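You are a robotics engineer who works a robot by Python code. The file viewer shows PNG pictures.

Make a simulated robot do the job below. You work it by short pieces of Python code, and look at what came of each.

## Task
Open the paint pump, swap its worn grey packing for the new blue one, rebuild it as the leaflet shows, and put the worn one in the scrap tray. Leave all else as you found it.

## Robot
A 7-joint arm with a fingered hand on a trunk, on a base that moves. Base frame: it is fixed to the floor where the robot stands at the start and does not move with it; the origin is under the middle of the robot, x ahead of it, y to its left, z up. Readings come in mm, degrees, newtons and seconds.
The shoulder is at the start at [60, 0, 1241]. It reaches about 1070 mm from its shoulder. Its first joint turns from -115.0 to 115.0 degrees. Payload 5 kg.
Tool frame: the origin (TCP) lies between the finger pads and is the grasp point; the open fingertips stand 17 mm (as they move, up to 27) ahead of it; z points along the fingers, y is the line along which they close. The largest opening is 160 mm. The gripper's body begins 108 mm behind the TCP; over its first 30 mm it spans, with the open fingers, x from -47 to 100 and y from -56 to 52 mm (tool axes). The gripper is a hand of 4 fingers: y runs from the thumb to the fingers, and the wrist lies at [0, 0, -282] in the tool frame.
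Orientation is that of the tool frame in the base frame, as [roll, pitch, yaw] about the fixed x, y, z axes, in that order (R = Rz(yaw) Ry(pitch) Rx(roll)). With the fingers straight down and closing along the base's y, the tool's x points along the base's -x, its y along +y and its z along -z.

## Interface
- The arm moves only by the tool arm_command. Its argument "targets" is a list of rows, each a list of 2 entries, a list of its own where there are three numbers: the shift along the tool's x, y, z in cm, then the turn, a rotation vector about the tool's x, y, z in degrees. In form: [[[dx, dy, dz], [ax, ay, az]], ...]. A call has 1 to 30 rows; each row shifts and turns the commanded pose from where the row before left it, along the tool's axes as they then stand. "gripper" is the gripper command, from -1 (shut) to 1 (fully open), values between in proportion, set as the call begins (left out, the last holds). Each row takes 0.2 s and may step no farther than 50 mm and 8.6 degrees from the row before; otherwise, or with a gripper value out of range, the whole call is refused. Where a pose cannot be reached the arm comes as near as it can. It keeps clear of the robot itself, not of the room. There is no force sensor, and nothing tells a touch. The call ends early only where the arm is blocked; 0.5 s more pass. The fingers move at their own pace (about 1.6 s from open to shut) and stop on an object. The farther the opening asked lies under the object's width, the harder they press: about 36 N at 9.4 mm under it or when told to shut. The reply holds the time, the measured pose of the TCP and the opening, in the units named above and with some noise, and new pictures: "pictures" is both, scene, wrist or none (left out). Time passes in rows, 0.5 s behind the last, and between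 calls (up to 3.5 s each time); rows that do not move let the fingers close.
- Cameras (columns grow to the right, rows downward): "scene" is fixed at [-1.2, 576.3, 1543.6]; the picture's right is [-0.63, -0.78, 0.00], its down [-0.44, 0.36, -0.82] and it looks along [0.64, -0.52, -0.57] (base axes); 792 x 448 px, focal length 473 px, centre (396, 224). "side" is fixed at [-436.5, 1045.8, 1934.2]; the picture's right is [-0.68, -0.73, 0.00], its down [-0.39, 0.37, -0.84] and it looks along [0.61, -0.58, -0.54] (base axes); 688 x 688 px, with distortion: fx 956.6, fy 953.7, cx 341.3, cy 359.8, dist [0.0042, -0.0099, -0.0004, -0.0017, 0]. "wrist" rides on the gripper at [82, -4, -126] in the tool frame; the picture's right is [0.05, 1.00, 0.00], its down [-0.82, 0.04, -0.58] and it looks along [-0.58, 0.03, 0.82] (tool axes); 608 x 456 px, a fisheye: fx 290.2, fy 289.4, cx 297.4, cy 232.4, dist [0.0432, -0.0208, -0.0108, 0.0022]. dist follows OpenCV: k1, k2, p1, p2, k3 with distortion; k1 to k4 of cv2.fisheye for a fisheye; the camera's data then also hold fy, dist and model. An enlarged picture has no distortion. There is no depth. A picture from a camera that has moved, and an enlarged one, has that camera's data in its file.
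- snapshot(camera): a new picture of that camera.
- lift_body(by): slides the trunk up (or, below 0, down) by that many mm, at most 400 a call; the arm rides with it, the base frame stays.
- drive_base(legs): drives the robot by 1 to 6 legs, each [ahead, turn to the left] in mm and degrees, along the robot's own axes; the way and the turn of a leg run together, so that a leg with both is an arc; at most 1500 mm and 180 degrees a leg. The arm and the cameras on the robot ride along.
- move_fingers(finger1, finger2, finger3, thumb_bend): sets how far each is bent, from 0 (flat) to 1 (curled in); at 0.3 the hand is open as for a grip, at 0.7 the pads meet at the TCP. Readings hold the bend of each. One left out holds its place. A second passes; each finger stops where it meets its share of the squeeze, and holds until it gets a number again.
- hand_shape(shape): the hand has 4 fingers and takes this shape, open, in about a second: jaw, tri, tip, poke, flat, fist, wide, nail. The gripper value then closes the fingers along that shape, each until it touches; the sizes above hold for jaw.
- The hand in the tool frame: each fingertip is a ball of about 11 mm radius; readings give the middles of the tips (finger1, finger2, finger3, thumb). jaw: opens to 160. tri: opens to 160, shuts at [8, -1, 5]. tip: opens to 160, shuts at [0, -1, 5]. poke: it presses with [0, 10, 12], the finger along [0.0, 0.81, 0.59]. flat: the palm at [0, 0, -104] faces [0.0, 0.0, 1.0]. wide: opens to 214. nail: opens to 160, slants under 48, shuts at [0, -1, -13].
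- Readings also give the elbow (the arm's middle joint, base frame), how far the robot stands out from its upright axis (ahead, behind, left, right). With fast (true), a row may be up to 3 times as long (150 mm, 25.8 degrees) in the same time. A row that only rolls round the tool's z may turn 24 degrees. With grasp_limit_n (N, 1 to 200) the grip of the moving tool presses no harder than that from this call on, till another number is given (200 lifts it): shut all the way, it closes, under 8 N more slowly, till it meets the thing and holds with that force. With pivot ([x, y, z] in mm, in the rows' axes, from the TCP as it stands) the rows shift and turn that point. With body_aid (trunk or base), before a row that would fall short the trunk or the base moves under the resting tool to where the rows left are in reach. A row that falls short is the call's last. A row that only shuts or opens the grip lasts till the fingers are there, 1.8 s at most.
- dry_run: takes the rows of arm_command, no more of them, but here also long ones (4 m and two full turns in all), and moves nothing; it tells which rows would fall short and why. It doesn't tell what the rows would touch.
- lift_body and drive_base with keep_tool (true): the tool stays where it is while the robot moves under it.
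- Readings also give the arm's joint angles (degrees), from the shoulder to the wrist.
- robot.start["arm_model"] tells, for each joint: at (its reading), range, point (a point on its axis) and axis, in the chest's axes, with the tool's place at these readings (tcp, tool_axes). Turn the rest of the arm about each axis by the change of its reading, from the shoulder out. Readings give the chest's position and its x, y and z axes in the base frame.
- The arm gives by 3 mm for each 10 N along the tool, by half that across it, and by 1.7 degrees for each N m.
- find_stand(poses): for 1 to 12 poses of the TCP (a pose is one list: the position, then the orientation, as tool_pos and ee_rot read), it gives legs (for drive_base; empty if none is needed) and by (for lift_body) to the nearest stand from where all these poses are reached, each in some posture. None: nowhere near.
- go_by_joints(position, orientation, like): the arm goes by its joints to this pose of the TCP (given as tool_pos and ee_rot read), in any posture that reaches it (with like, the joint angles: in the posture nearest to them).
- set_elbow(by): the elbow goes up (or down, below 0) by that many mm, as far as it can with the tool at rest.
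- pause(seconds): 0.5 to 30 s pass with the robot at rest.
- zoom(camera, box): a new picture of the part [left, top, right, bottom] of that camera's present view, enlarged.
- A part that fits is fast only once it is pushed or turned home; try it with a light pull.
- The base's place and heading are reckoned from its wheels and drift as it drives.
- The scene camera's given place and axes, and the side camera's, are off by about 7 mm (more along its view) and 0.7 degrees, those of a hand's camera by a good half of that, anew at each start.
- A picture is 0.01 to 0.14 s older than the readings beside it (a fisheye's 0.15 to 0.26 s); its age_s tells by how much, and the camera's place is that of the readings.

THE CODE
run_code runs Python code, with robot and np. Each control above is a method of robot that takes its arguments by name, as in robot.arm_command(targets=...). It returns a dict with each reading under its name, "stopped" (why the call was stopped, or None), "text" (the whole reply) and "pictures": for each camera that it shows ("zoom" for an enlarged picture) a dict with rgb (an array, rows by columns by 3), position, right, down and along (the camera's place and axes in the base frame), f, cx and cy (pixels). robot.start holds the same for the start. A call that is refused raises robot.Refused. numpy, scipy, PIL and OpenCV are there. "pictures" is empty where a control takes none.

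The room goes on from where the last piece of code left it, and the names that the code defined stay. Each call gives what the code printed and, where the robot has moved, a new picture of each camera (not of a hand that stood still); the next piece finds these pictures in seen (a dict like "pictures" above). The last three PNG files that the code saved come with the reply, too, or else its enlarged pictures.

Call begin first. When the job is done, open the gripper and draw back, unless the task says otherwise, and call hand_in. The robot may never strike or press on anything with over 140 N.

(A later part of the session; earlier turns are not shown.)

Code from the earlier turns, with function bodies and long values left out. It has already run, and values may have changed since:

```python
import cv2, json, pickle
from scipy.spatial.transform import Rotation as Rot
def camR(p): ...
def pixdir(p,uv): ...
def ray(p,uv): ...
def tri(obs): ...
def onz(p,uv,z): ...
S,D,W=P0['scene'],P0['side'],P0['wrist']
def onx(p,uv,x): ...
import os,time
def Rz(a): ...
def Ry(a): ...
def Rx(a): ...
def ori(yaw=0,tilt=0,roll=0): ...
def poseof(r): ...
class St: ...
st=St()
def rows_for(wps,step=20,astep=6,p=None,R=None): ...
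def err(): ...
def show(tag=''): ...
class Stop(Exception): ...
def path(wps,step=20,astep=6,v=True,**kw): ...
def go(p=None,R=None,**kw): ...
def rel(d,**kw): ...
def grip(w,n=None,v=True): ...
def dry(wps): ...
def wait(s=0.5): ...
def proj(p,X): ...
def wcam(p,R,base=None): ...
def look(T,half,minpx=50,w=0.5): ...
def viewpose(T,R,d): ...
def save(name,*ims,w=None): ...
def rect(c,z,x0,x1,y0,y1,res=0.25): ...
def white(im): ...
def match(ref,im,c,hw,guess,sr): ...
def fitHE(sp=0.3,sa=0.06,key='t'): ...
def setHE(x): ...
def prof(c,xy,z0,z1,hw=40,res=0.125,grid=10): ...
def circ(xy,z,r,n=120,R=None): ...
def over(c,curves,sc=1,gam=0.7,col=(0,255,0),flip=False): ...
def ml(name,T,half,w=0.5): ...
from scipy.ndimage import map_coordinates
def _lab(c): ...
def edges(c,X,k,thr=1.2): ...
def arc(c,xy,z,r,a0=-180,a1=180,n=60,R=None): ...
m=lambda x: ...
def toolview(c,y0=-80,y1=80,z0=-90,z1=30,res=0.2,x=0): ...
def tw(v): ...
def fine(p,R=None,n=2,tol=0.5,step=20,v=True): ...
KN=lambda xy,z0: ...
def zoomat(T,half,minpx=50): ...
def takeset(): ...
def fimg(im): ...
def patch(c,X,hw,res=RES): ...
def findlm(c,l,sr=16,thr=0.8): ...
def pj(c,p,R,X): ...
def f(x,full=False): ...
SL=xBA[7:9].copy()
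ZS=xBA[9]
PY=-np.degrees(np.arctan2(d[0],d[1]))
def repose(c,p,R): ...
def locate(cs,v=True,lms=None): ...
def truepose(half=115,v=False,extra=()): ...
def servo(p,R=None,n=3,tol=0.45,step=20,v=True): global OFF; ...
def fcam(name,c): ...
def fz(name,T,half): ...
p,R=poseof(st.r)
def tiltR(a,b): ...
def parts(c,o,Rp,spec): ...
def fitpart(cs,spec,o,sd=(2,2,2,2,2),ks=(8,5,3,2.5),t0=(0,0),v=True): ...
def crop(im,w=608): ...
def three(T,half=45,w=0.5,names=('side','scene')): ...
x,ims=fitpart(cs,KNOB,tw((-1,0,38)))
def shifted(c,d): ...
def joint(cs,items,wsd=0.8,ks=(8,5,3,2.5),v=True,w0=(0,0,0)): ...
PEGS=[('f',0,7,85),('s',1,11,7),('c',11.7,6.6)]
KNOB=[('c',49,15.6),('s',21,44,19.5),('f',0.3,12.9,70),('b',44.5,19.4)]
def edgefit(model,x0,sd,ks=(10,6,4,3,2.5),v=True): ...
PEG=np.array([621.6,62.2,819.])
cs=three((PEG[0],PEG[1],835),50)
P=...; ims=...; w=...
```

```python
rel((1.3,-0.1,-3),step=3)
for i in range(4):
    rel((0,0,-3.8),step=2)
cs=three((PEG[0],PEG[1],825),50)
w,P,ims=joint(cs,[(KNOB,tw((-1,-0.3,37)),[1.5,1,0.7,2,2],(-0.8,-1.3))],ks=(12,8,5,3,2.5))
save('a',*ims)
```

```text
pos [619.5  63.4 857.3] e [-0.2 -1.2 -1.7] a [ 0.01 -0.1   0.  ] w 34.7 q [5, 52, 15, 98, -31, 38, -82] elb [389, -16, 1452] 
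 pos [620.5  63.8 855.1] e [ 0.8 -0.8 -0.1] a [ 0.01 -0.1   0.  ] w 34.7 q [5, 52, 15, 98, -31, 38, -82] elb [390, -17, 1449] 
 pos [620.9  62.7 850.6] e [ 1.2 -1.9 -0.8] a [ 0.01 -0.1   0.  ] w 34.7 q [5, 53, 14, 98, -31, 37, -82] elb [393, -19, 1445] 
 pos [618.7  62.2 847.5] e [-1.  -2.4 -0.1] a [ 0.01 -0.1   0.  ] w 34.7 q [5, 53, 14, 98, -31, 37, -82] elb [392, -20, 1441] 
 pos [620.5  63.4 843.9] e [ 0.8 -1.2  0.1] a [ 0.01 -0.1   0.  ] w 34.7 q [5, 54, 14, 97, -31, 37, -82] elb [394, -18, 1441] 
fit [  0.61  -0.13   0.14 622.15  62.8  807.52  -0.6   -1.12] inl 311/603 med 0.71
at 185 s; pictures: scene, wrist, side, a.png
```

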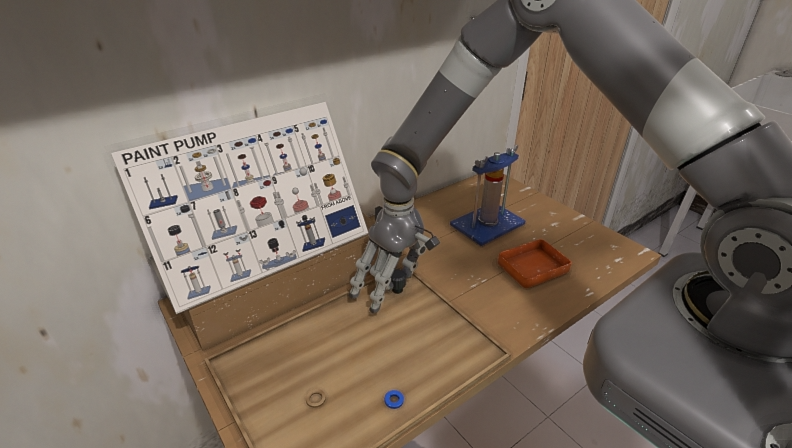

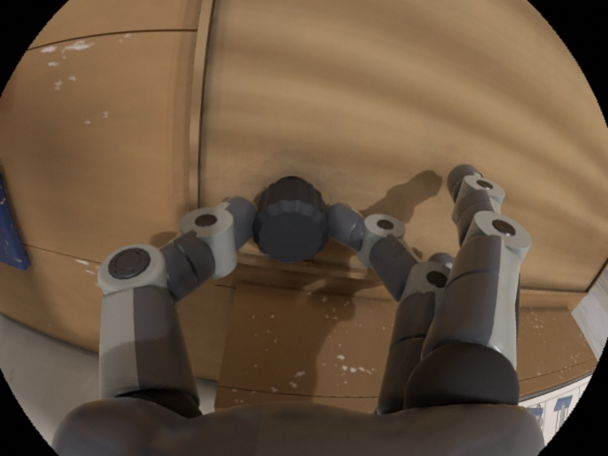

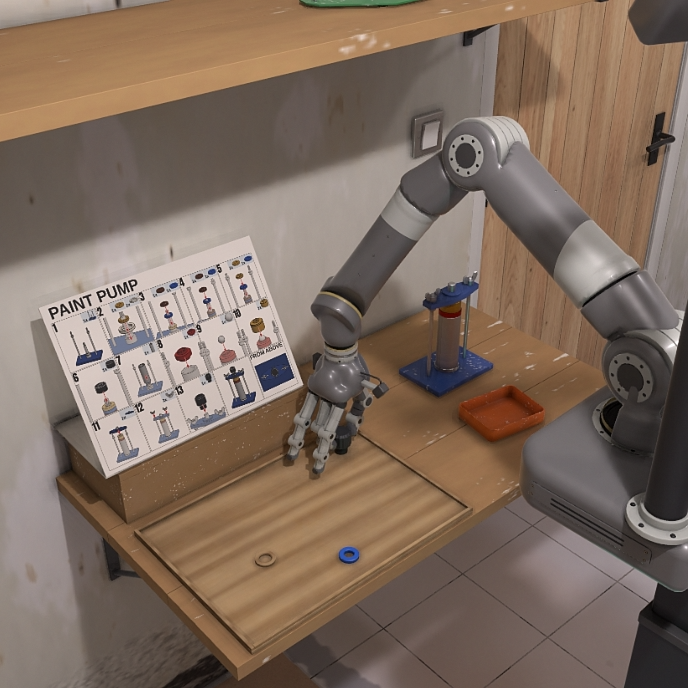

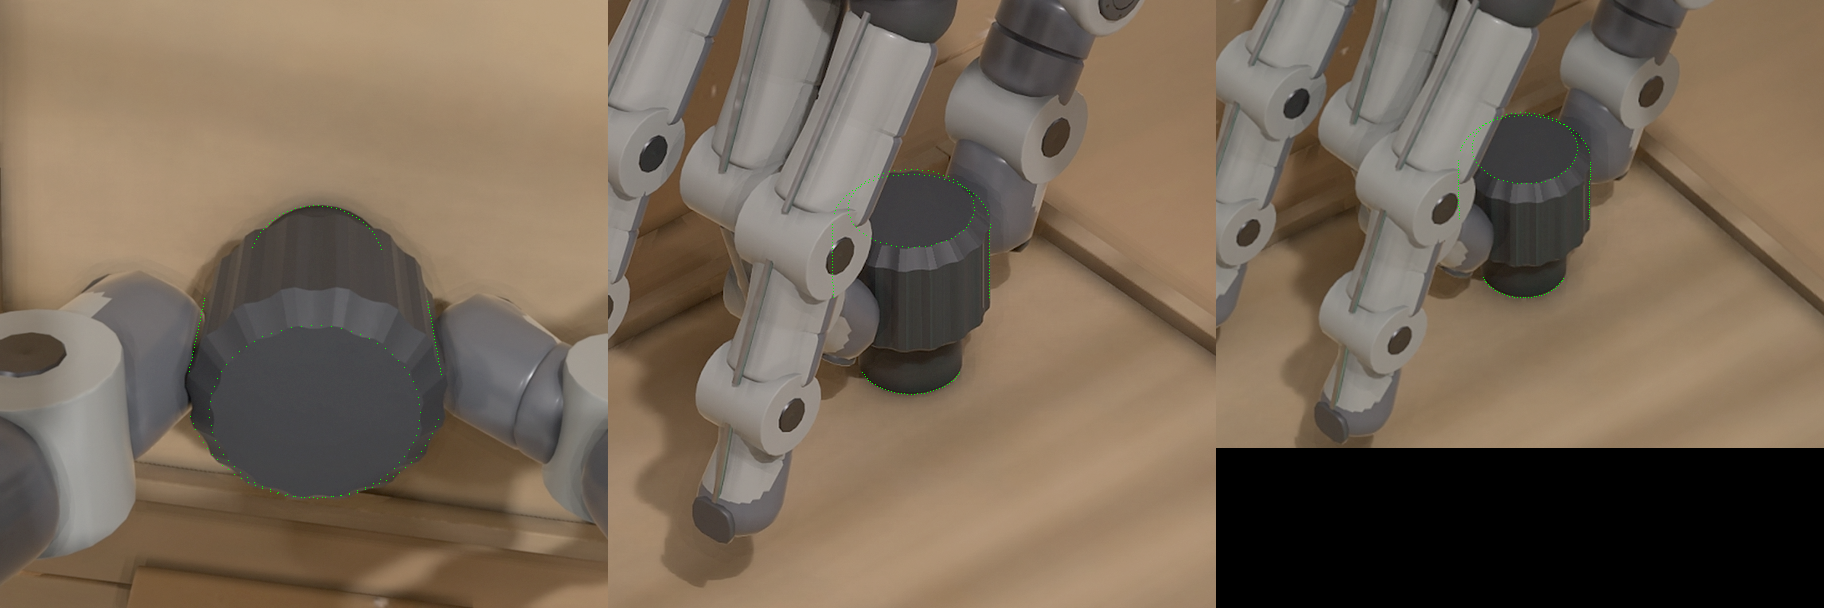

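```python
LOG={}
LOG['knob']=(st.p.copy(),st.R.copy())
grip(58); wait(0.5); print(st.r['fingertips'])
rel((0,0,60),step=15)
zk=fz('side',(*PEG[:2],830),50)
path([((590,0,1060),ori(PY,0,30)),((*SL,1075),ori(PY,0,90))],step=30,astep=8)
grip(28)
q,Q,cs=servo((*SL,1045),ori(PY,0,90),step=10)
c=zoomat((*SL,1012),35); repose(c,q,Q)
def wingnut(xy,z0,ang):
    u=np.array([np.cos(np.radians(ang)),np.sin(np.radians(ang)),0]); w=np.array([-u[1],u[0],0]); o=np.r_[xy[0],xy[1],z0]; out=[circ(xy,z0+11,7.9,60)]
    for s in (-1,1):
        for t in (-1,1):
            out.append(o+np.linspace(12.5,19.5,12)[:,None]*u*s+t*1.9*w+[0,0,22.8])
    return out
save('a',over(c,wingnut(SL,999,90+PY)+[circ(SL,ZS,2.8)]),crop(zk['rgb']),crop(fz('side',(*SL,1020),50)['rgb']))
```

```text
grip 58 -> 56.9 [[-0.2, 39.1, 6.5], [-0.2, -40.2, 4.2]] [ 0.8 -1.1 -0.4]
[[29.9, 121.7, -11.6], [-0.2, 39.1, 6.5], [-29.7, 122.3, -12.8], [-0.2, -40.2, 4.2]]
 pos [619.7  64.  902.8] e [ 0.  -0.6 -1. ] a [ 0.02 -0.2   0.  ] w 57.0 q [6, 47, 16, 99, -31, 42, -85] elb [368, -24, 1479] 
 pos [ 677.  -243.1 1076.2] e [ 2.28 -1.68  1.2 ] a [ 0.29 -0.21 -0.01] w 57.0 q [19, 43, -4, 73, -17, 75, -42] elb [336, -99, 1495] 
grip 28 -> 26.4 [[-0.6, 23.9, 7.0], [-0.4, -25.7, 4.2]] [ 2.58 -1.58  1.1 ]
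servo err [-0.69 -0.03  0.31] OFF [ 0.47 -1.47  1.97] it 3
at 198 s; pictures: scene, wrist, side, a.png
```

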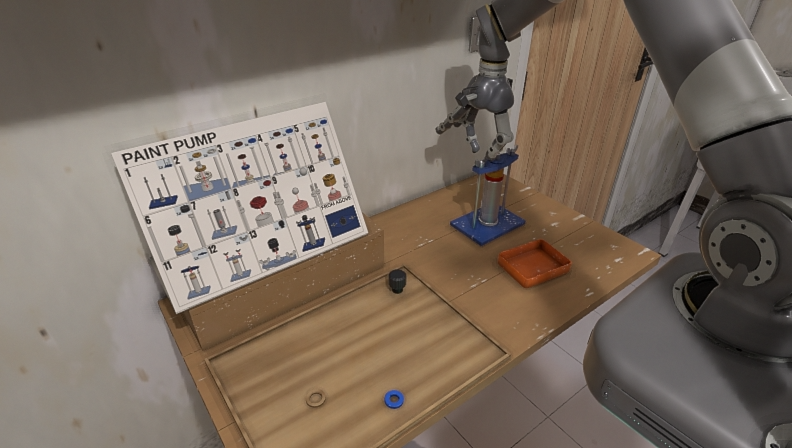

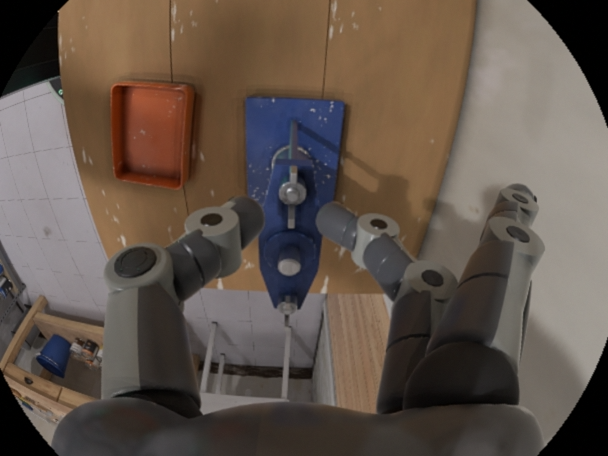

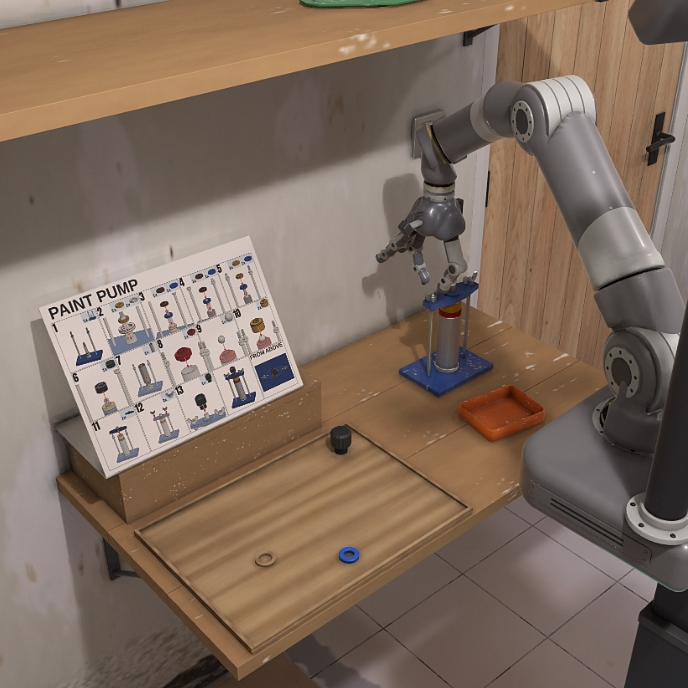

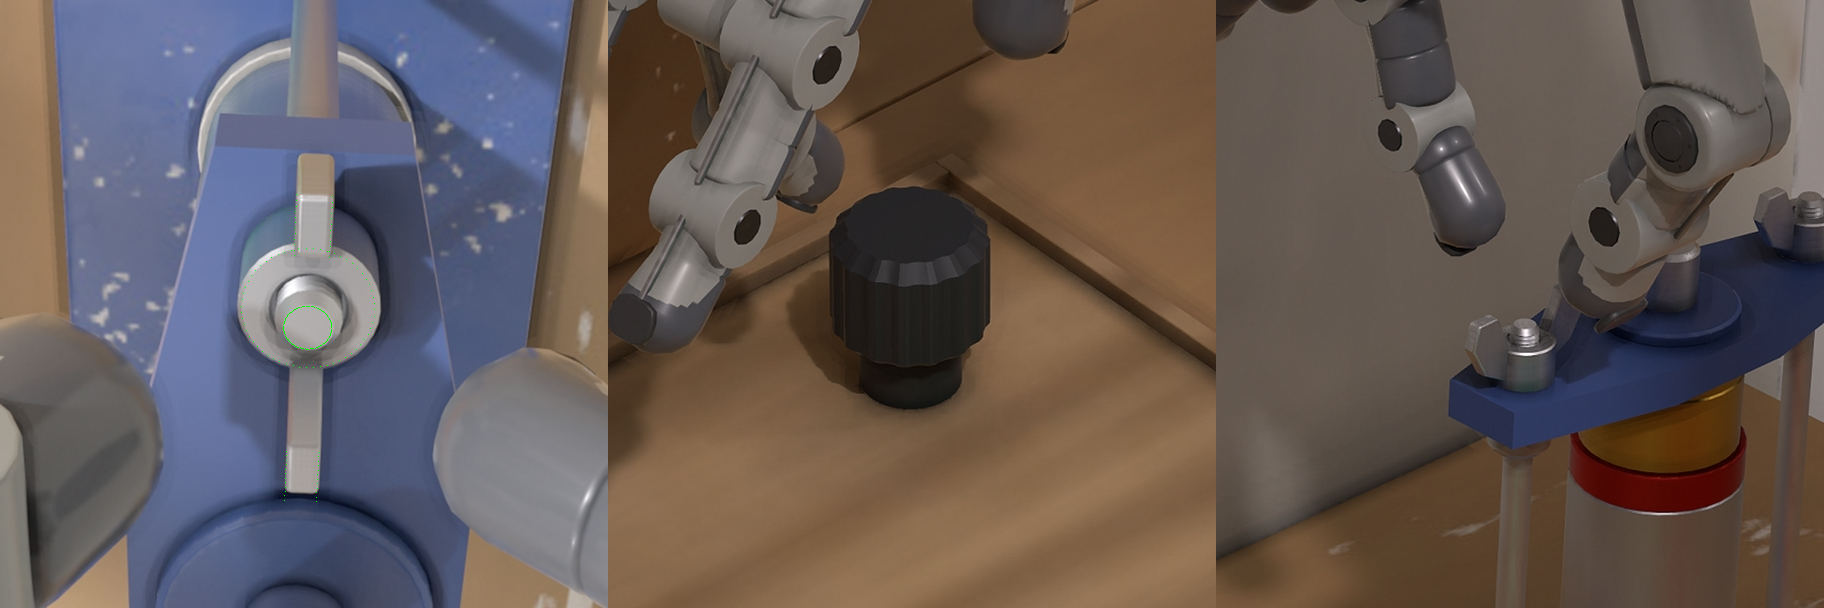

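```python
q,Q,cs=servo((*SL,1018.5),ori(PY,0,90),step=6)
grip(7,25); wait(0.5); print(st.r['fingertips'])
ims=[crop(fz('side',(*SL,1015),45)['rgb'])]
for r_ in (80,70,55):
    go(None,ori(PY,0,r_),astep=3)
q,Q,cs=truepose(v=True,extra=[((*SL,1012),35)]); print(q-st.p)
ims+=[over(cs[1],wingnut(SL,999,90+PY+35)+[circ(SL,ZS,2.8)]),crop(fz('side',(*SL,1015),45)['rgb'])]
save('a',*ims)
```

```text
servo err [ 0.89 -0.6   0.26] OFF [ 0.64 -1.47  0.41] it 3
grip 7 -> 10.9 [[0.5, 9.7, 4.6], [0.9, -13.5, 1.7]] [ 1.73 -1.65  4.65]
[[30.7, 114.0, -6.4], [0.5, 9.7, 4.6], [-31.0, 112.4, -4.9], [0.9, -13.5, 1.7]]
 pos [ 675.4 -244.1 1022.4] e [ 0.43 -3.55  4.05] a [-0.36 -0.35 -0.21] w 8.1 q [20, 46, -2, 76, -17, 68, -48] elb [346, -109, 1480] 
 pos [ 675.2 -243.8 1022.5] e [ 0.23 -3.25  4.15] a [ 0.09 -0.29 -0.51] w 8.2 q [22, 46, 0, 76, -19, 68, -57] elb [345, -110, 1480] 
 pos [ 674.9 -242.8 1021.9] e [-0.07 -2.25  3.55] a [ 0.14 -0.03 -0.11] w 8.2 q [24, 47, 4, 76, -22, 68, -71] elb [341, -123, 1481] 
locate n=35 true-read [ 0.88  0.64  1.65 -0.02  0.   -0.04] sd [0.21 0.18 0.14] res 0.05
[ 0.71 -1.51  5.2 ]
at 208 s; pictures: scene, wrist, side, a.png
```

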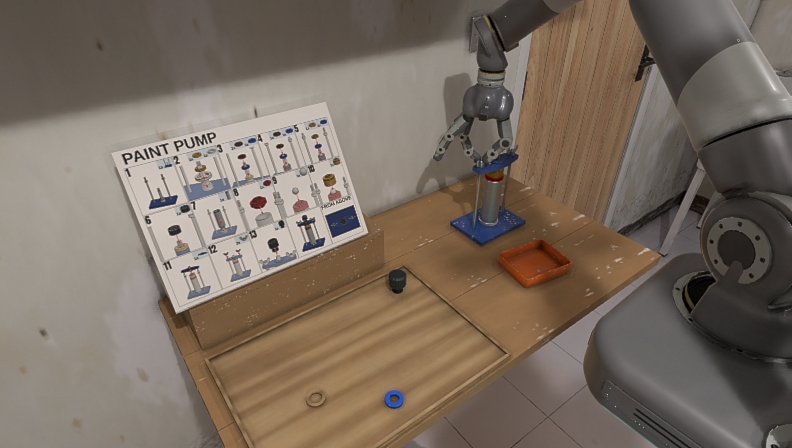

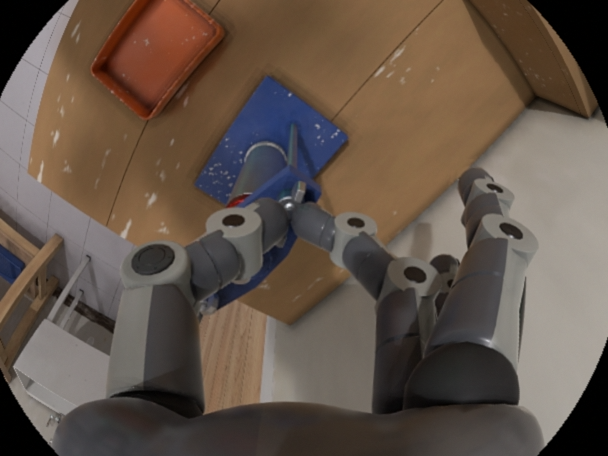

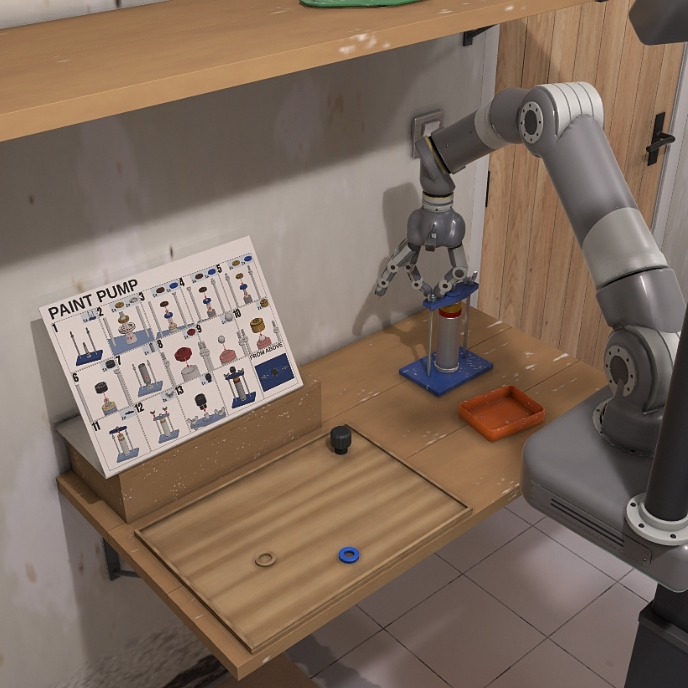

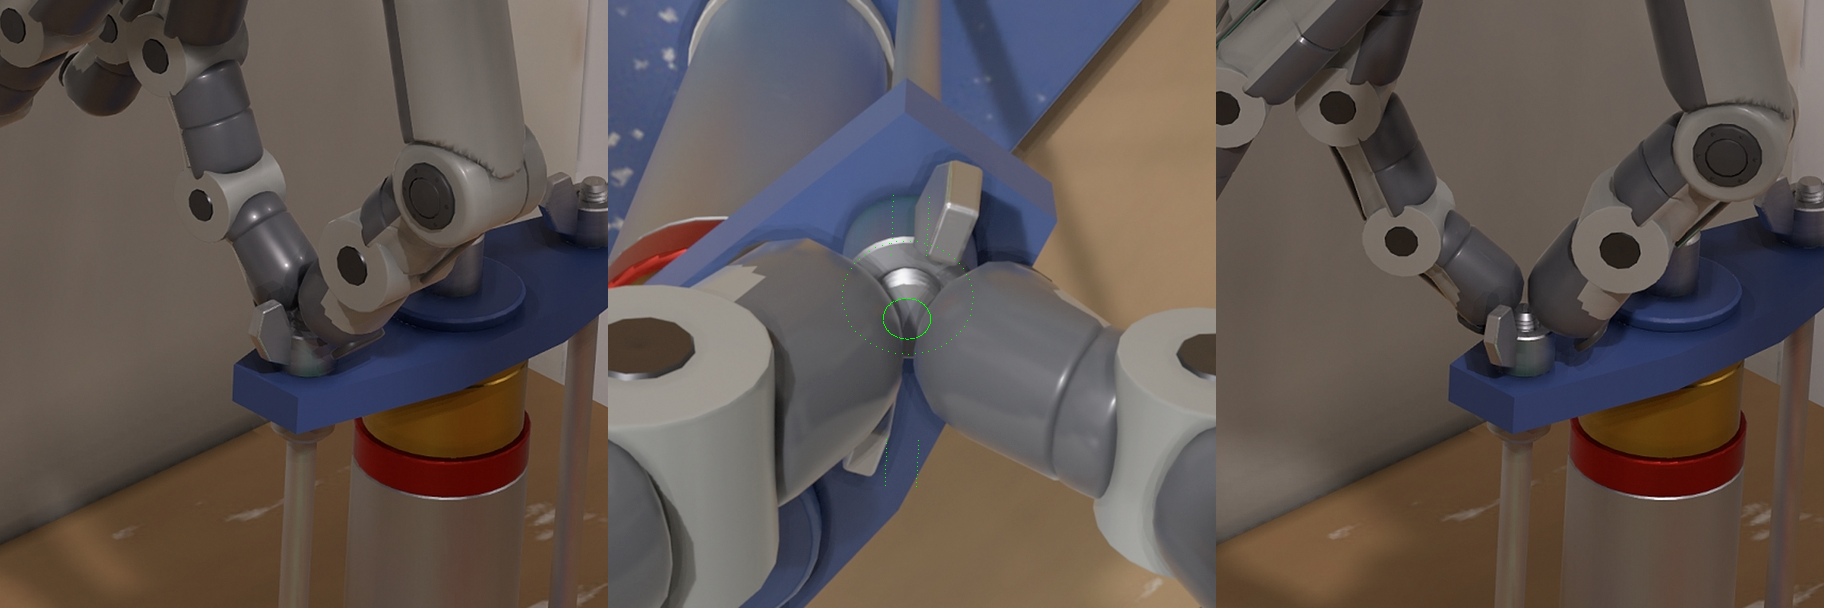

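```python
grip(22); rel((0,0,28),step=8,v=False)
def wn_model(c,xy,z0,ang,Rp=np.eye(3)):
    u=np.array([np.cos(np.radians(ang)),np.sin(np.radians(ang)),0]); w=np.array([-u[1],u[0],0]); o=np.r_[xy[0],xy[1],z0]; Zv=np.array([0,0,1.]); out=[]
    cl=Rp.T@(c['position']-o); sg=np.sign(cl@w); t=np.linspace(0,1,12)[:,None]
    def seg(a,b,s,th): return ((u*s*a[0]+Zv*a[1])*(1-t)+(u*s*b[0]+Zv*b[1])*t+w*th)@Rp.T+o
    for s in (-1,1):
        out+=[seg((13,22.7),(18.5,22.7),s,1.9),seg((13,22.7),(18.5,22.7),s,-1.9),seg((19.3,22),(21.2,17),s,1.9*sg),seg((21.2,15.5),(17,7.5),s,1.9*sg),seg((9,12.5),(12.3,22),s,1.9*sg)]
    return out+parts(c,o,Rp,[('f',10.7,8,70),('b',10.7,8,70),('f',0.2,8.7,70)])
def wn_fit(cs,xy,z0,ang,zr=3,ar=40,v=True):
    best=[]
    for z in np.arange(z0-zr,z0+zr+.1,0.75):
        for a in np.arange(ang-ar,ang+ar+.1,4):
            sc=0
            for c in cs:
                if '_g' not in c:
                    im=_lab(c); c['_g']=cv2.GaussianBlur(np.minimum(np.linalg.norm(np.stack(np.gradient(im,axis=(0,1)),0),axis=(0,3)),15).astype(np.float32),(0,0),1.5)
                uv=proj(c,np.vstack(wn_model(c,xy,z,a))); sc+=map_coordinates(c['_g'],[uv[:,1],uv[:,0]],order=1).mean()
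            best.append((sc,z,a))
    _,z,a=max(best)
    x=edgefit(lambda x:[(c,X) for c in cs for X in wn_model(c,x[:2],x[2],x[3])],[*xy,z,a],[0.3,0.3,1,5],ks=(4,3,2.5),v=v)
    return x,[crop(over(c,wn_model(c,x[:2],x[2],x[3]))) for c in cs]
def wn_look(xy,z0,ang,**kw):
    q,Q,cs=truepose(extra=[((*xy,z0+12),32)]); cs=[cs[1],fz('side',(*xy,z0+12),40)]
    return wn_fit(cs,xy,z0,ang,**kw)
x,ims=wn_look(SL,999,90+PY+17); save('a',*ims)
```

```text
grip 22 -> 21.8 [[0.0, 20.7, 5.6], [0.4, -22.8, 3.8]] [ 1.03 -1.85  1.55]
fit [ 674.84 -241.52  998.65  107.11] inl 223/474 med 0.84
at 212 s; pictures: scene, wrist, side, a.png
```

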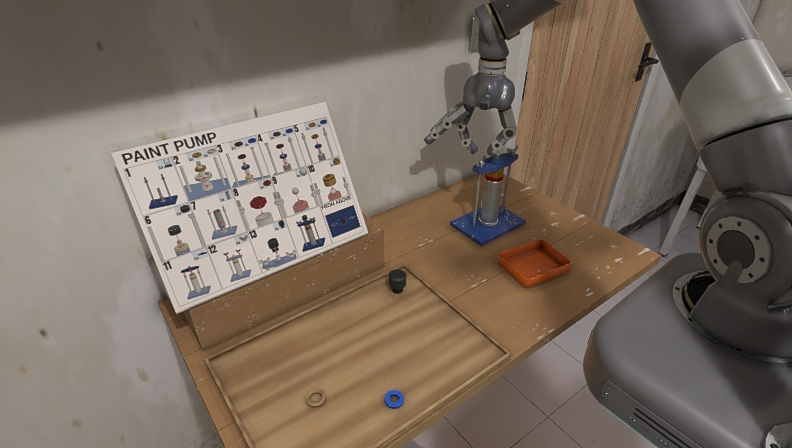

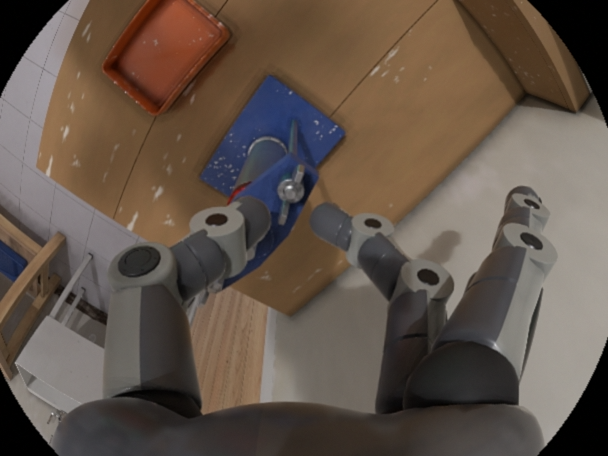

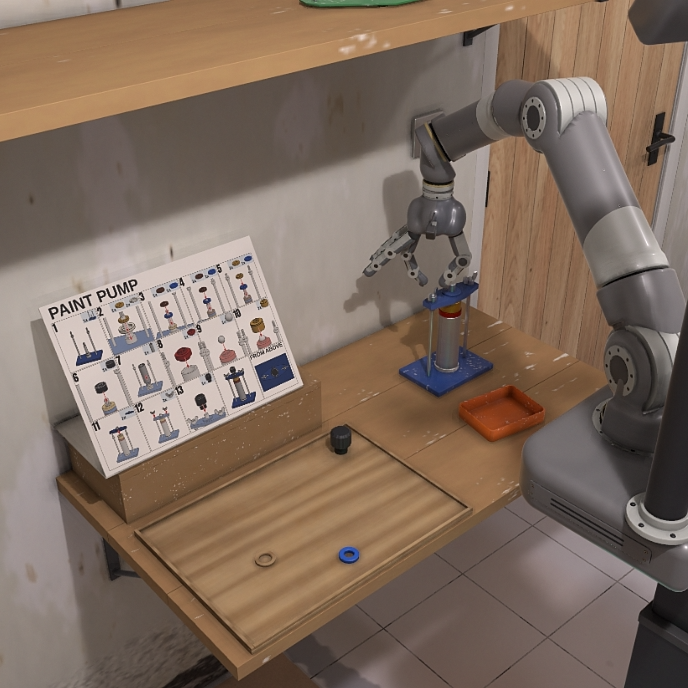

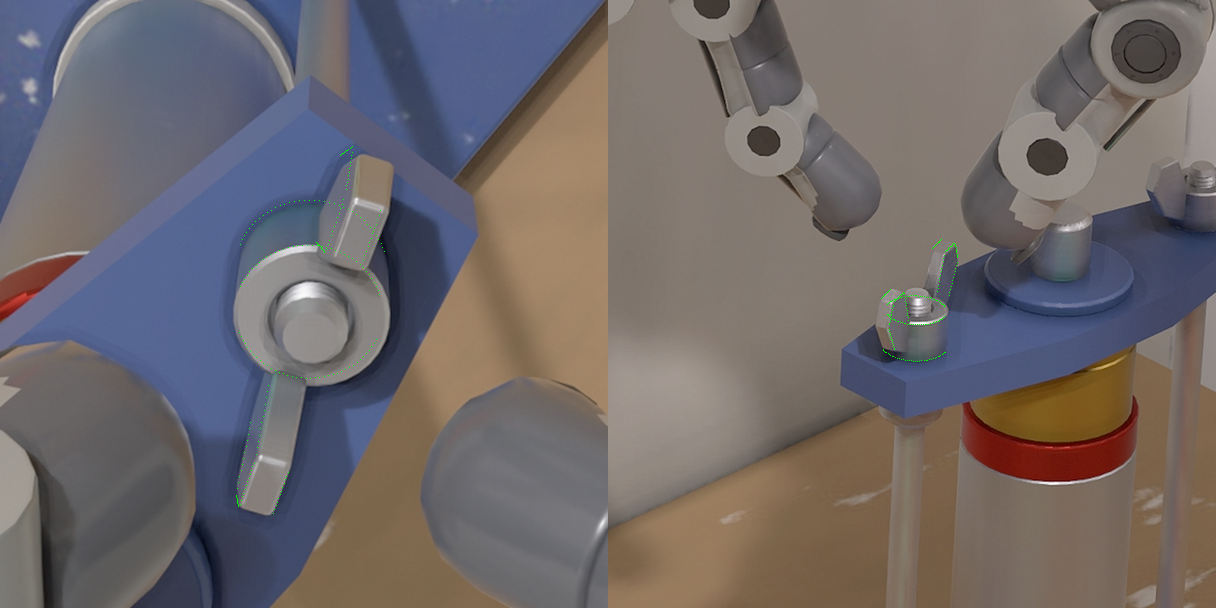

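```python
def roll_rows(r0,r1,dz,step=12):
    n=max(1,int(np.ceil(abs(r1-r0)/step))); return [[[0,0,-dz/n/10],[0,0,(r1-r0)/n]] for i in range(n)]
def roll(dr,dz=0,step=15,v=False,**kw):
    rows=roll_rows(0,dr,dz,step)
    for i in range(0,len(rows),30):
        part=rows[i:i+30]; st.r=robot.arm_command(targets=part,**kw)
        for sh,rv in part: st.p=st.p+st.R@np.array(sh)*10; st.R=st.R@Rot.from_rotvec(rv,degrees=True).as_matrix()
        if st.r['stopped']:
            show('stopped'); print(st.r['text']); st.p,st.R=poseof(st.r); raise Stop()
    st.roll+=dr
    if v: show('roll %.0f'%st.roll)
def rollto(r,**kw): roll(r-st.roll,**kw)
st.roll=55
rollto(65); OFF=np.array([0.5,-1.5,0.3])
q,Q,cs=servo((*SL,1020),None,step=8,n=1)
rollto(20,v=True); rollto(-30,v=True)
q,Q,cs=truepose(extra=[((*SL,1012),35)]); print(q-st.p); im0=cs[1]['rgb']
roll(10); rel((0,0,26),step=10,v=False)
rollto(60,step=22)
x,ims=wn_look(SL,999,180+PY+30-48); save('a',im0,*ims)
```

```text
servo err [0.27 0.36 0.21] OFF [ 0.77 -1.14  0.51] it 0
roll 20 pos [ 674.1 -241.3 1020.3] e [-0.12 -1.38  0.6 ] a [-0.02  0.22  0.19] w 21.8 q [28, 47, 11, 76, -28, 68, -102] elb [337, -139, 1474] 
roll -30 pos [ 674.7 -241.2 1020.5] e [ 0.48 -1.28  0.8 ] a [-0.05  0.09  0.29] w 23.3 q [34, 48, 21, 76, -37, 69, -147] elb [330, -166, 1472] 
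[ 0.45 -1.51  0.8 ]
fit [ 674.67 -241.2   998.79  151.43] inl 205/474 med 0.95
at 220 s; pictures: scene, wrist, side, a.png
```

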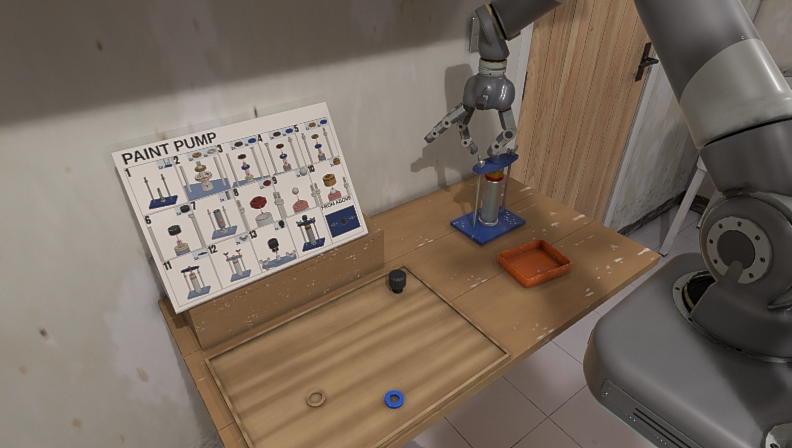

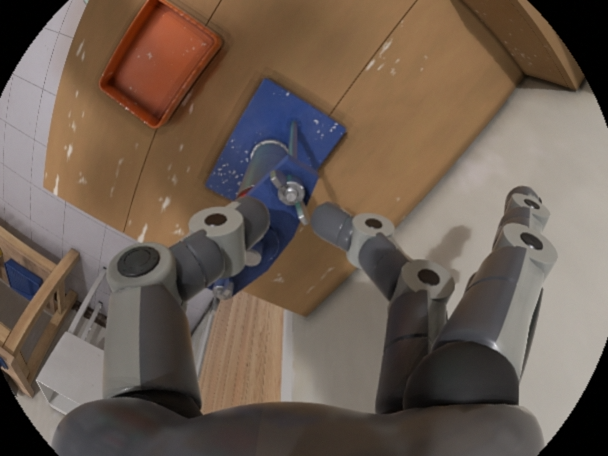

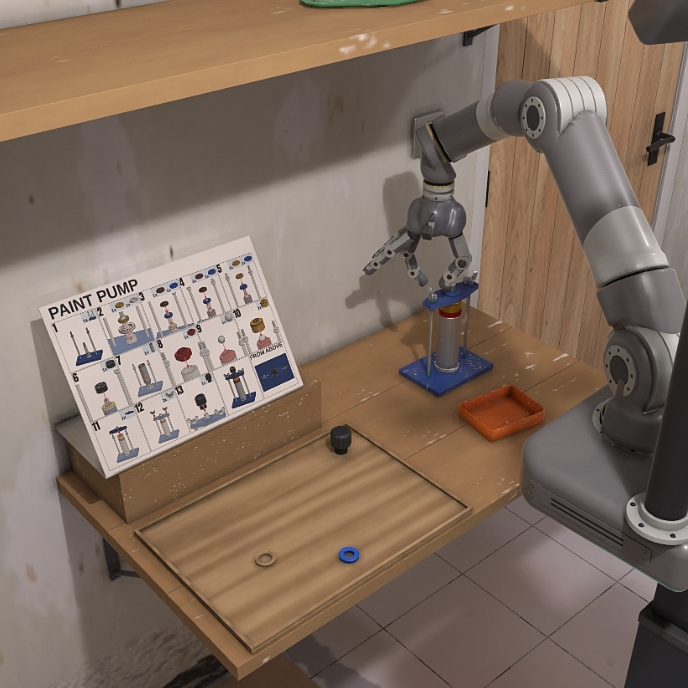

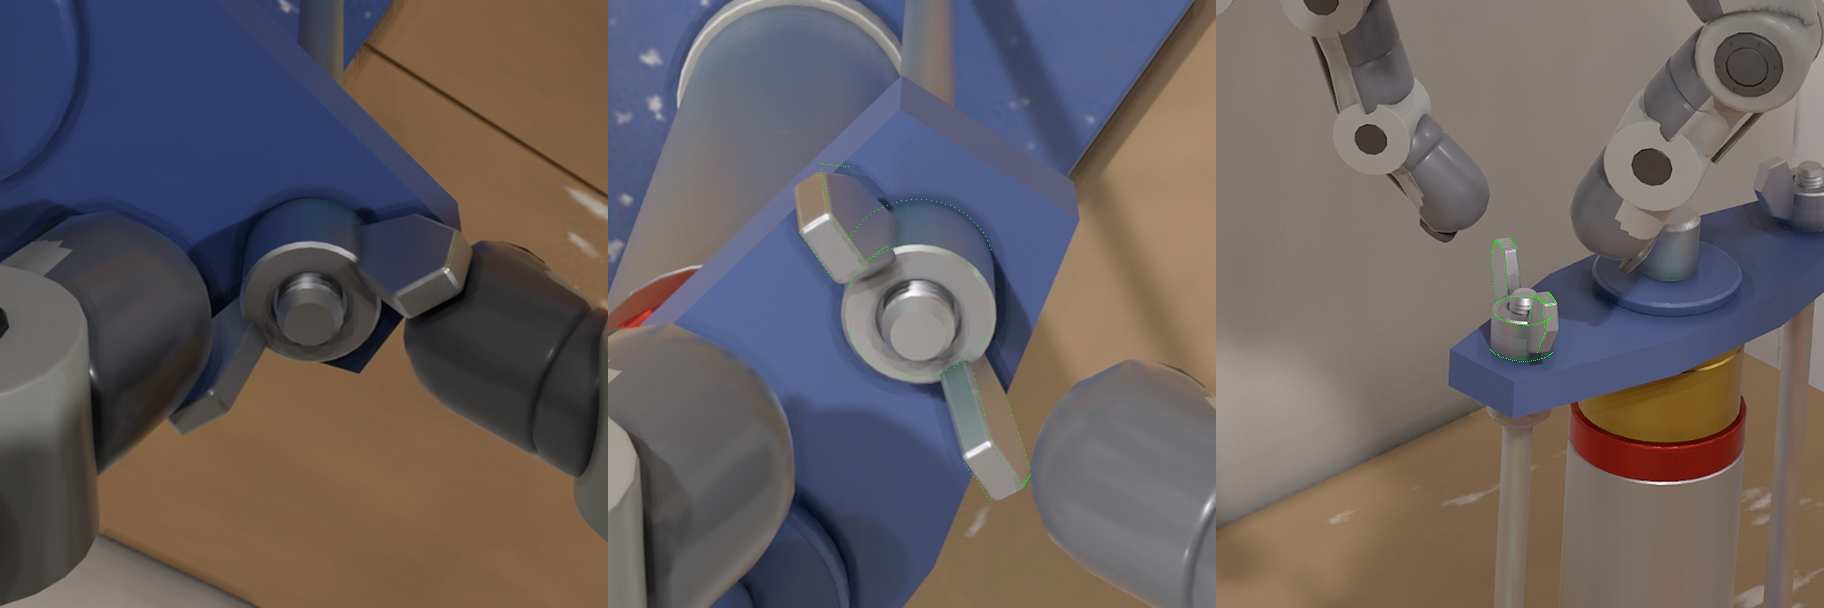

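```python
grip(18)
WN=St(); WN.xy=SL; WN.z=998.8; WN.ang=150.; WN.turn=150-90-PY
def sweep(r0,r1,dz=0,lag=52,zc=21):
    "from above: down at r0, sweep to r1, back off, up"
    go(np.r_[WN.xy,WN.z+48]-OFF,None,v=False)
    rollto(r0,step=23); go(np.r_[WN.xy,WN.z+zc]-OFF,None,step=9,v=False)
    e0=err()[0]
    rollto(r1,dz=dz,step=14); e1,a1=err(); w=st.r['width']
    roll(-10*np.sign(r1-r0),step=10); go(np.r_[WN.xy,WN.z+dz+48]-OFF,None,step=14,v=False)
    new=180+PY-r1+lag*np.sign(r1-r0); d=((new-WN.ang)*-np.sign(r1-r0))%180
    if abs(r1-r0)>190 and d<90: d+=180
    d*=-np.sign(r1-r0); WN.turn+=d; WN.ang=(WN.ang+d)%180; WN.z+=dz
    print('sweep',r0,r1,'e0',e0,'e1',e1,a1,'w',w,'turn %.0f'%WN.turn)
def wn_check(r=60,**kw):
    rollto(r,step=23); x,ims=wn_look(WN.xy,WN.z,WN.ang,**kw); d=(x[3]-WN.ang+90)%180-90; WN.turn+=d; WN.ang=x[3]%180; WN.z=x[2]
    print('turn %.0f z %.2f dang %.0f'%(WN.turn,WN.z,d)); return ims
OFF=np.array([0.5,-1.4,0.6])
sweep(20,-52); ims=wn_check()
sweep(152,-52,0.5); ims2=wn_check()
save('a',*ims2)
```

```text
grip 18 -> 17.3 [[0.0, 14.8, 4.9], [0.4, -18.8, 2.8]] [ 1.38 -1.88 -0.1 ]
sweep 20 -52 e0 [ 1.28 -1.28  0.6 ] e1 [ 0.88 -1.58  0.7 ] [-0.15  0.13  0.29] w 17.5 turn 90
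fit [ 675.06 -241.62  998.9   174.27] inl 235/474 med 0.62
turn 87 z 998.90 dang -3
sweep 152 -52 e0 [-0.42 -1.18 -0.6 ] e1 [ 0.98 -1.78  0.9 ] [ 0.08 -0.06  0.29] w 17.6 turn 270
fit [ 674.99 -241.75  999.43  178.32] inl 229/474 med 0.63
turn 271 z 999.43 dang 1
at 237 s; pictures: scene, wrist, side, a.png
```

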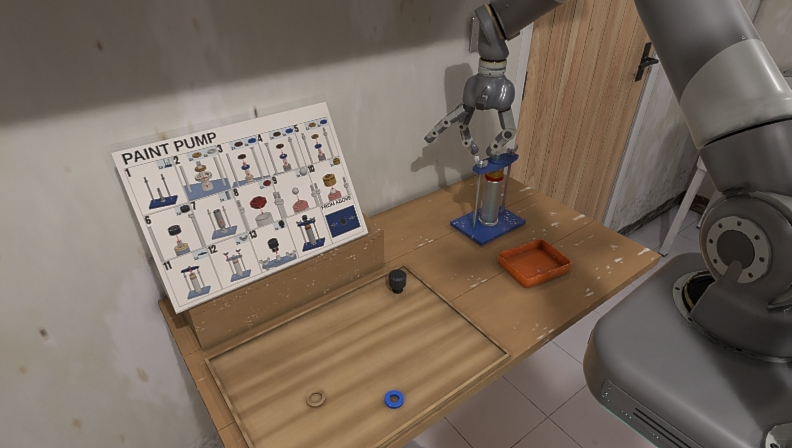

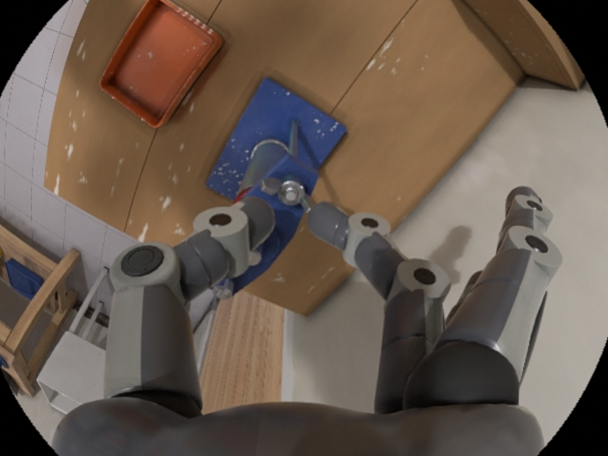

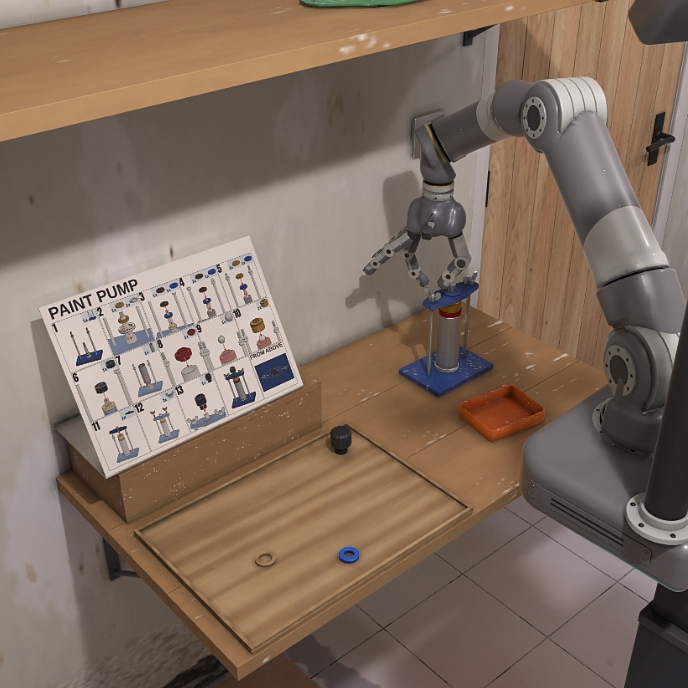

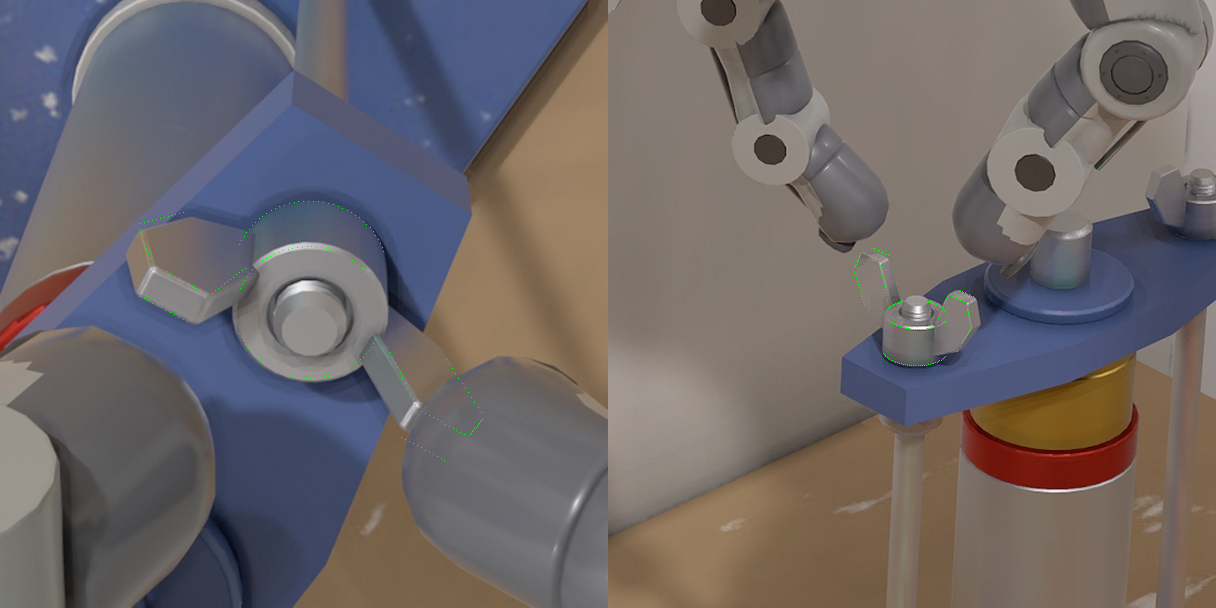

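```python
t0=time.time()
for i in range(3):
    sweep(152,-52,0.62); sweep(152,-52,0.62); ims=wn_check(zr=2,ar=24)
print(time.time()-t0); save('a',*ims)
```

```text
sweep 152 -52 e0 [ 1.48 -0.98 -0.33] e1 [-0.22 -0.98 -1.45] [ 0.01 -0.14  0.29] w 16.7 turn 450
sweep 152 -52 e0 [ 1.08 -3.28 -1.15] e1 [ 0.68 -2.58 -2.57] [ 0.15 -0.13  0.19] w 17.7 turn 630
fit [ 674.71 -241.3  1000.84  174.93] inl 208/474 med 0.68
turn 628 z 1000.84 dang -2
sweep 152 -52 e0 [ 0.68 -2.28 -1.94] e1 [ 0.38 -1.38 -1.36] [0.04 0.36 0.19] w 19.0 turn 810
sweep 152 -52 e0 [ 0.18 -0.68 -2.86] e1 [ 1.08 -1.58 -2.38] [-0.15  0.13  0.19] w 16.9 turn 990
fit [ 674.74 -241.44 1002.06  176.43] inl 207/474 med 0.74
turn 989 z 1002.06 dang -1
sweep 152 -52 e0 [ 1.08 -0.58 -3.36] e1 [ 0.78 -2.78 -2.78] [-0.13 -0.15  0.09] w 18.3 turn 1170
sweep 152 -52 e0 [ 1.48 -2.38 -3.78] e1 [ 0.88 -1.08 -4.3 ] [ 0.09 -0.21 -0.01] w 18.5 turn 1350
fit [ 674.81 -241.49 1003.26  174.83] inl 235/474 med 0.72
turn 1347 z 1003.26 dang -3
188.44138026237488
at 291 s; pictures: scene, wrist, side, a.png
```

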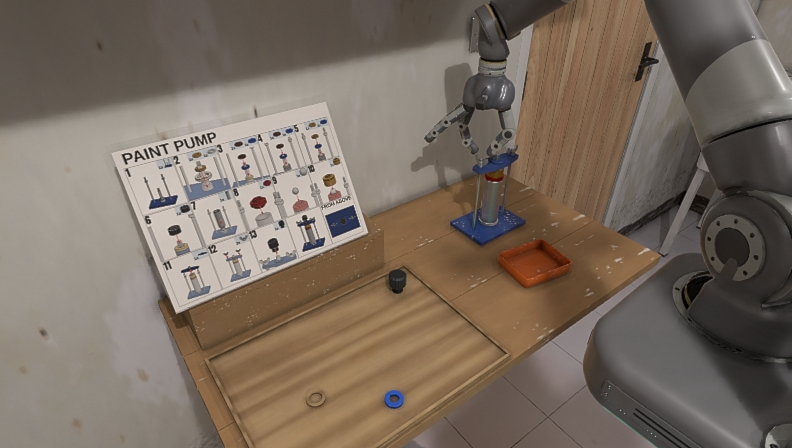

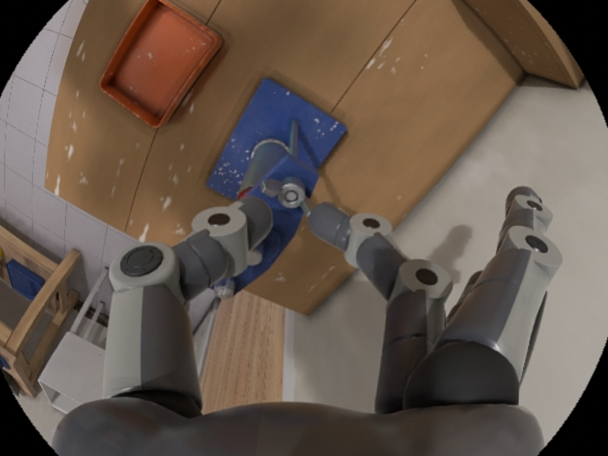

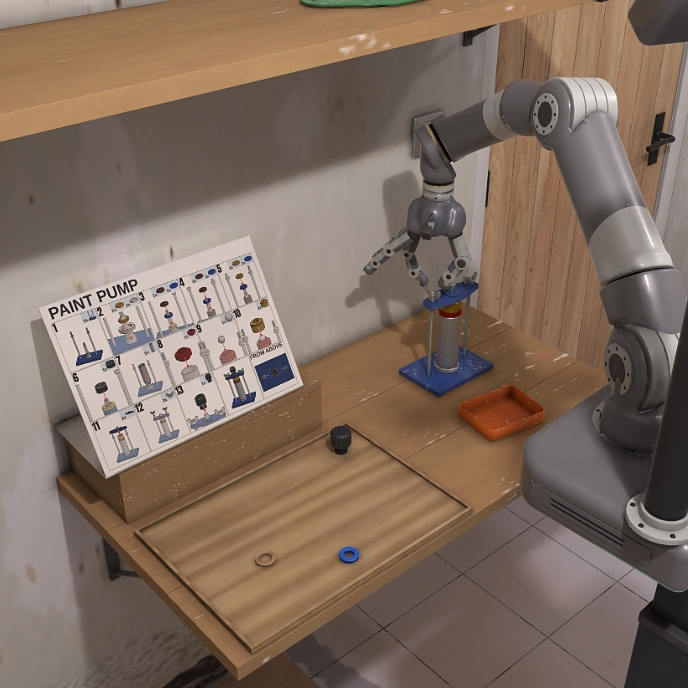

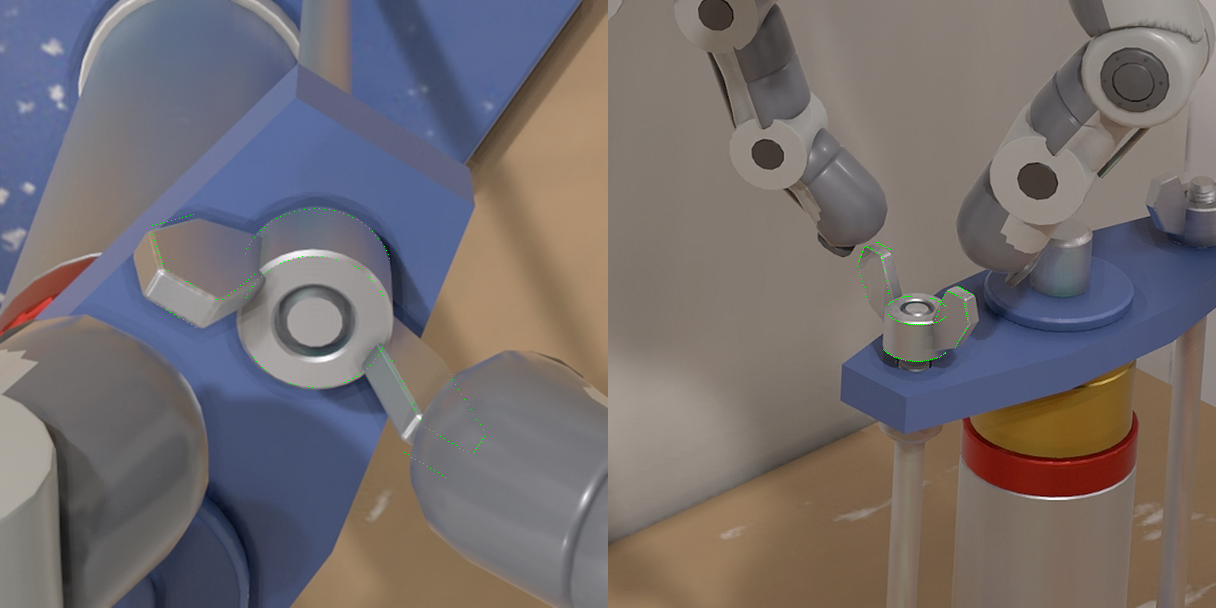

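```python
def rows_for(wps,step=20,astep=6,p=None,R=None):
    p=st.p.copy() if p is None else p.copy(); R=st.R.copy() if R is None else R.copy(); rows=[];ps=[]
    for q,Q in wps:
        q=np.array(q,float); Q=R.copy() if Q is None else Q
        rv=Rot.from_matrix(R.T@Q).as_rotvec(degrees=True); p0,R0=p.copy(),R.copy()
        n=max(1,int(np.ceil(max(np.linalg.norm(q-p)/step,np.linalg.norm(rv)/astep)-1e-6)))
        for i in range(1,n+1):
            pi=p0+(q-p0)*i/n; Ri=R0@Rot.from_rotvec(rv*i/n,degrees=True).as_matrix()
            sh=np.round(R.T@(pi-p)/10,2); r_=np.round(Rot.from_matrix(R.T@Ri).as_rotvec(degrees=True),2)
            rows.append([(sh+0.0).tolist(),(r_+0.0).tolist()]); p=p+R@sh*10; R=R@Rot.from_rotvec(r_,degrees=True).as_matrix(); ps.append((p.copy(),R.copy()))
    return rows,ps
def roll_rows(r0,r1,dz,step=12):
    n=max(1,int(np.ceil(abs(r1-r0)/step))); zs=np.diff(np.round(np.linspace(0,-dz/10,n+1),2)); rs=np.diff(np.round(np.linspace(0,r1-r0,n+1),2))
    return [[[0,0,round(float(z),2)],[0,0,round(float(r),2)]] for z,r in zip(zs,rs)]
def resync(v=True):
    global OFF
    q,Q,cs=truepose(); 
    if v: print('resync',q-st.p,Rot.from_matrix(Q@st.R.T).as_rotvec(degrees=True))
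    st.p=q.copy(); OFF=np.zeros(3)
resync()
t0=time.time()
for i in range(3):
    for j in range(2): sweep(152,-52,0.62)
    ims=wn_check(zr=2,ar=24)
print(time.time()-t0); save('a',*ims)
```

```text
resync [ 0.33 -1.02 -3.91] [-0.05 -0.04 -0.25]
sweep 152 -52 e0 [-0.54 -1.1  -1.49] e1 [ 1.26 -0.5  -0.19] [ 0.05  0.22 -0.11] w 18.8 turn 1530
sweep 152 -52 e0 [ 1.36 -0.1  -0.89] e1 [ 1.36 -0.3  -0.99] [0.14 0.01 0.29] w 18.8 turn 1710
fit [ 674.93 -241.79 1003.56  180.88] inl 242/474 med 0.81
turn 1713 z 1003.56 dang 3
sweep 152 -52 e0 [ 0.46 -1.3  -0.09] e1 [-0.24 -2.7   0.31] [0.14 0.01 0.29] w 19.0 turn 1890
sweep 152 -52 e0 [ 0.66 -2.1   0.31] e1 [ 0.46 -0.5   0.01] [-0.08  0.06  0.19] w 19.0 turn 2070
fit [ 674.89 -241.68 1003.63  180.75] inl 191/474 med 0.87
turn 2073 z 1003.63 dang 3
sweep 152 -52 e0 [ 0.36 -0.9   0.41] e1 [-0.04 -0.6  -0.69] [ 0.15 -0.13  0.29] w 19.0 turn 2250
sweep 152 -52 e0 [ 1.16 -0.4   1.31] e1 [ 0.76 -0.8   0.61] [-0.   -0.   -0.11] w 19.0 turn 2430
fit [ 674.78 -241.8  1003.62  182.18] inl 173/474 med 1.16
turn 2435 z 1003.62 dang 5
205.0646996498108
at 346 s; pictures: scene, wrist, side, a.png
```

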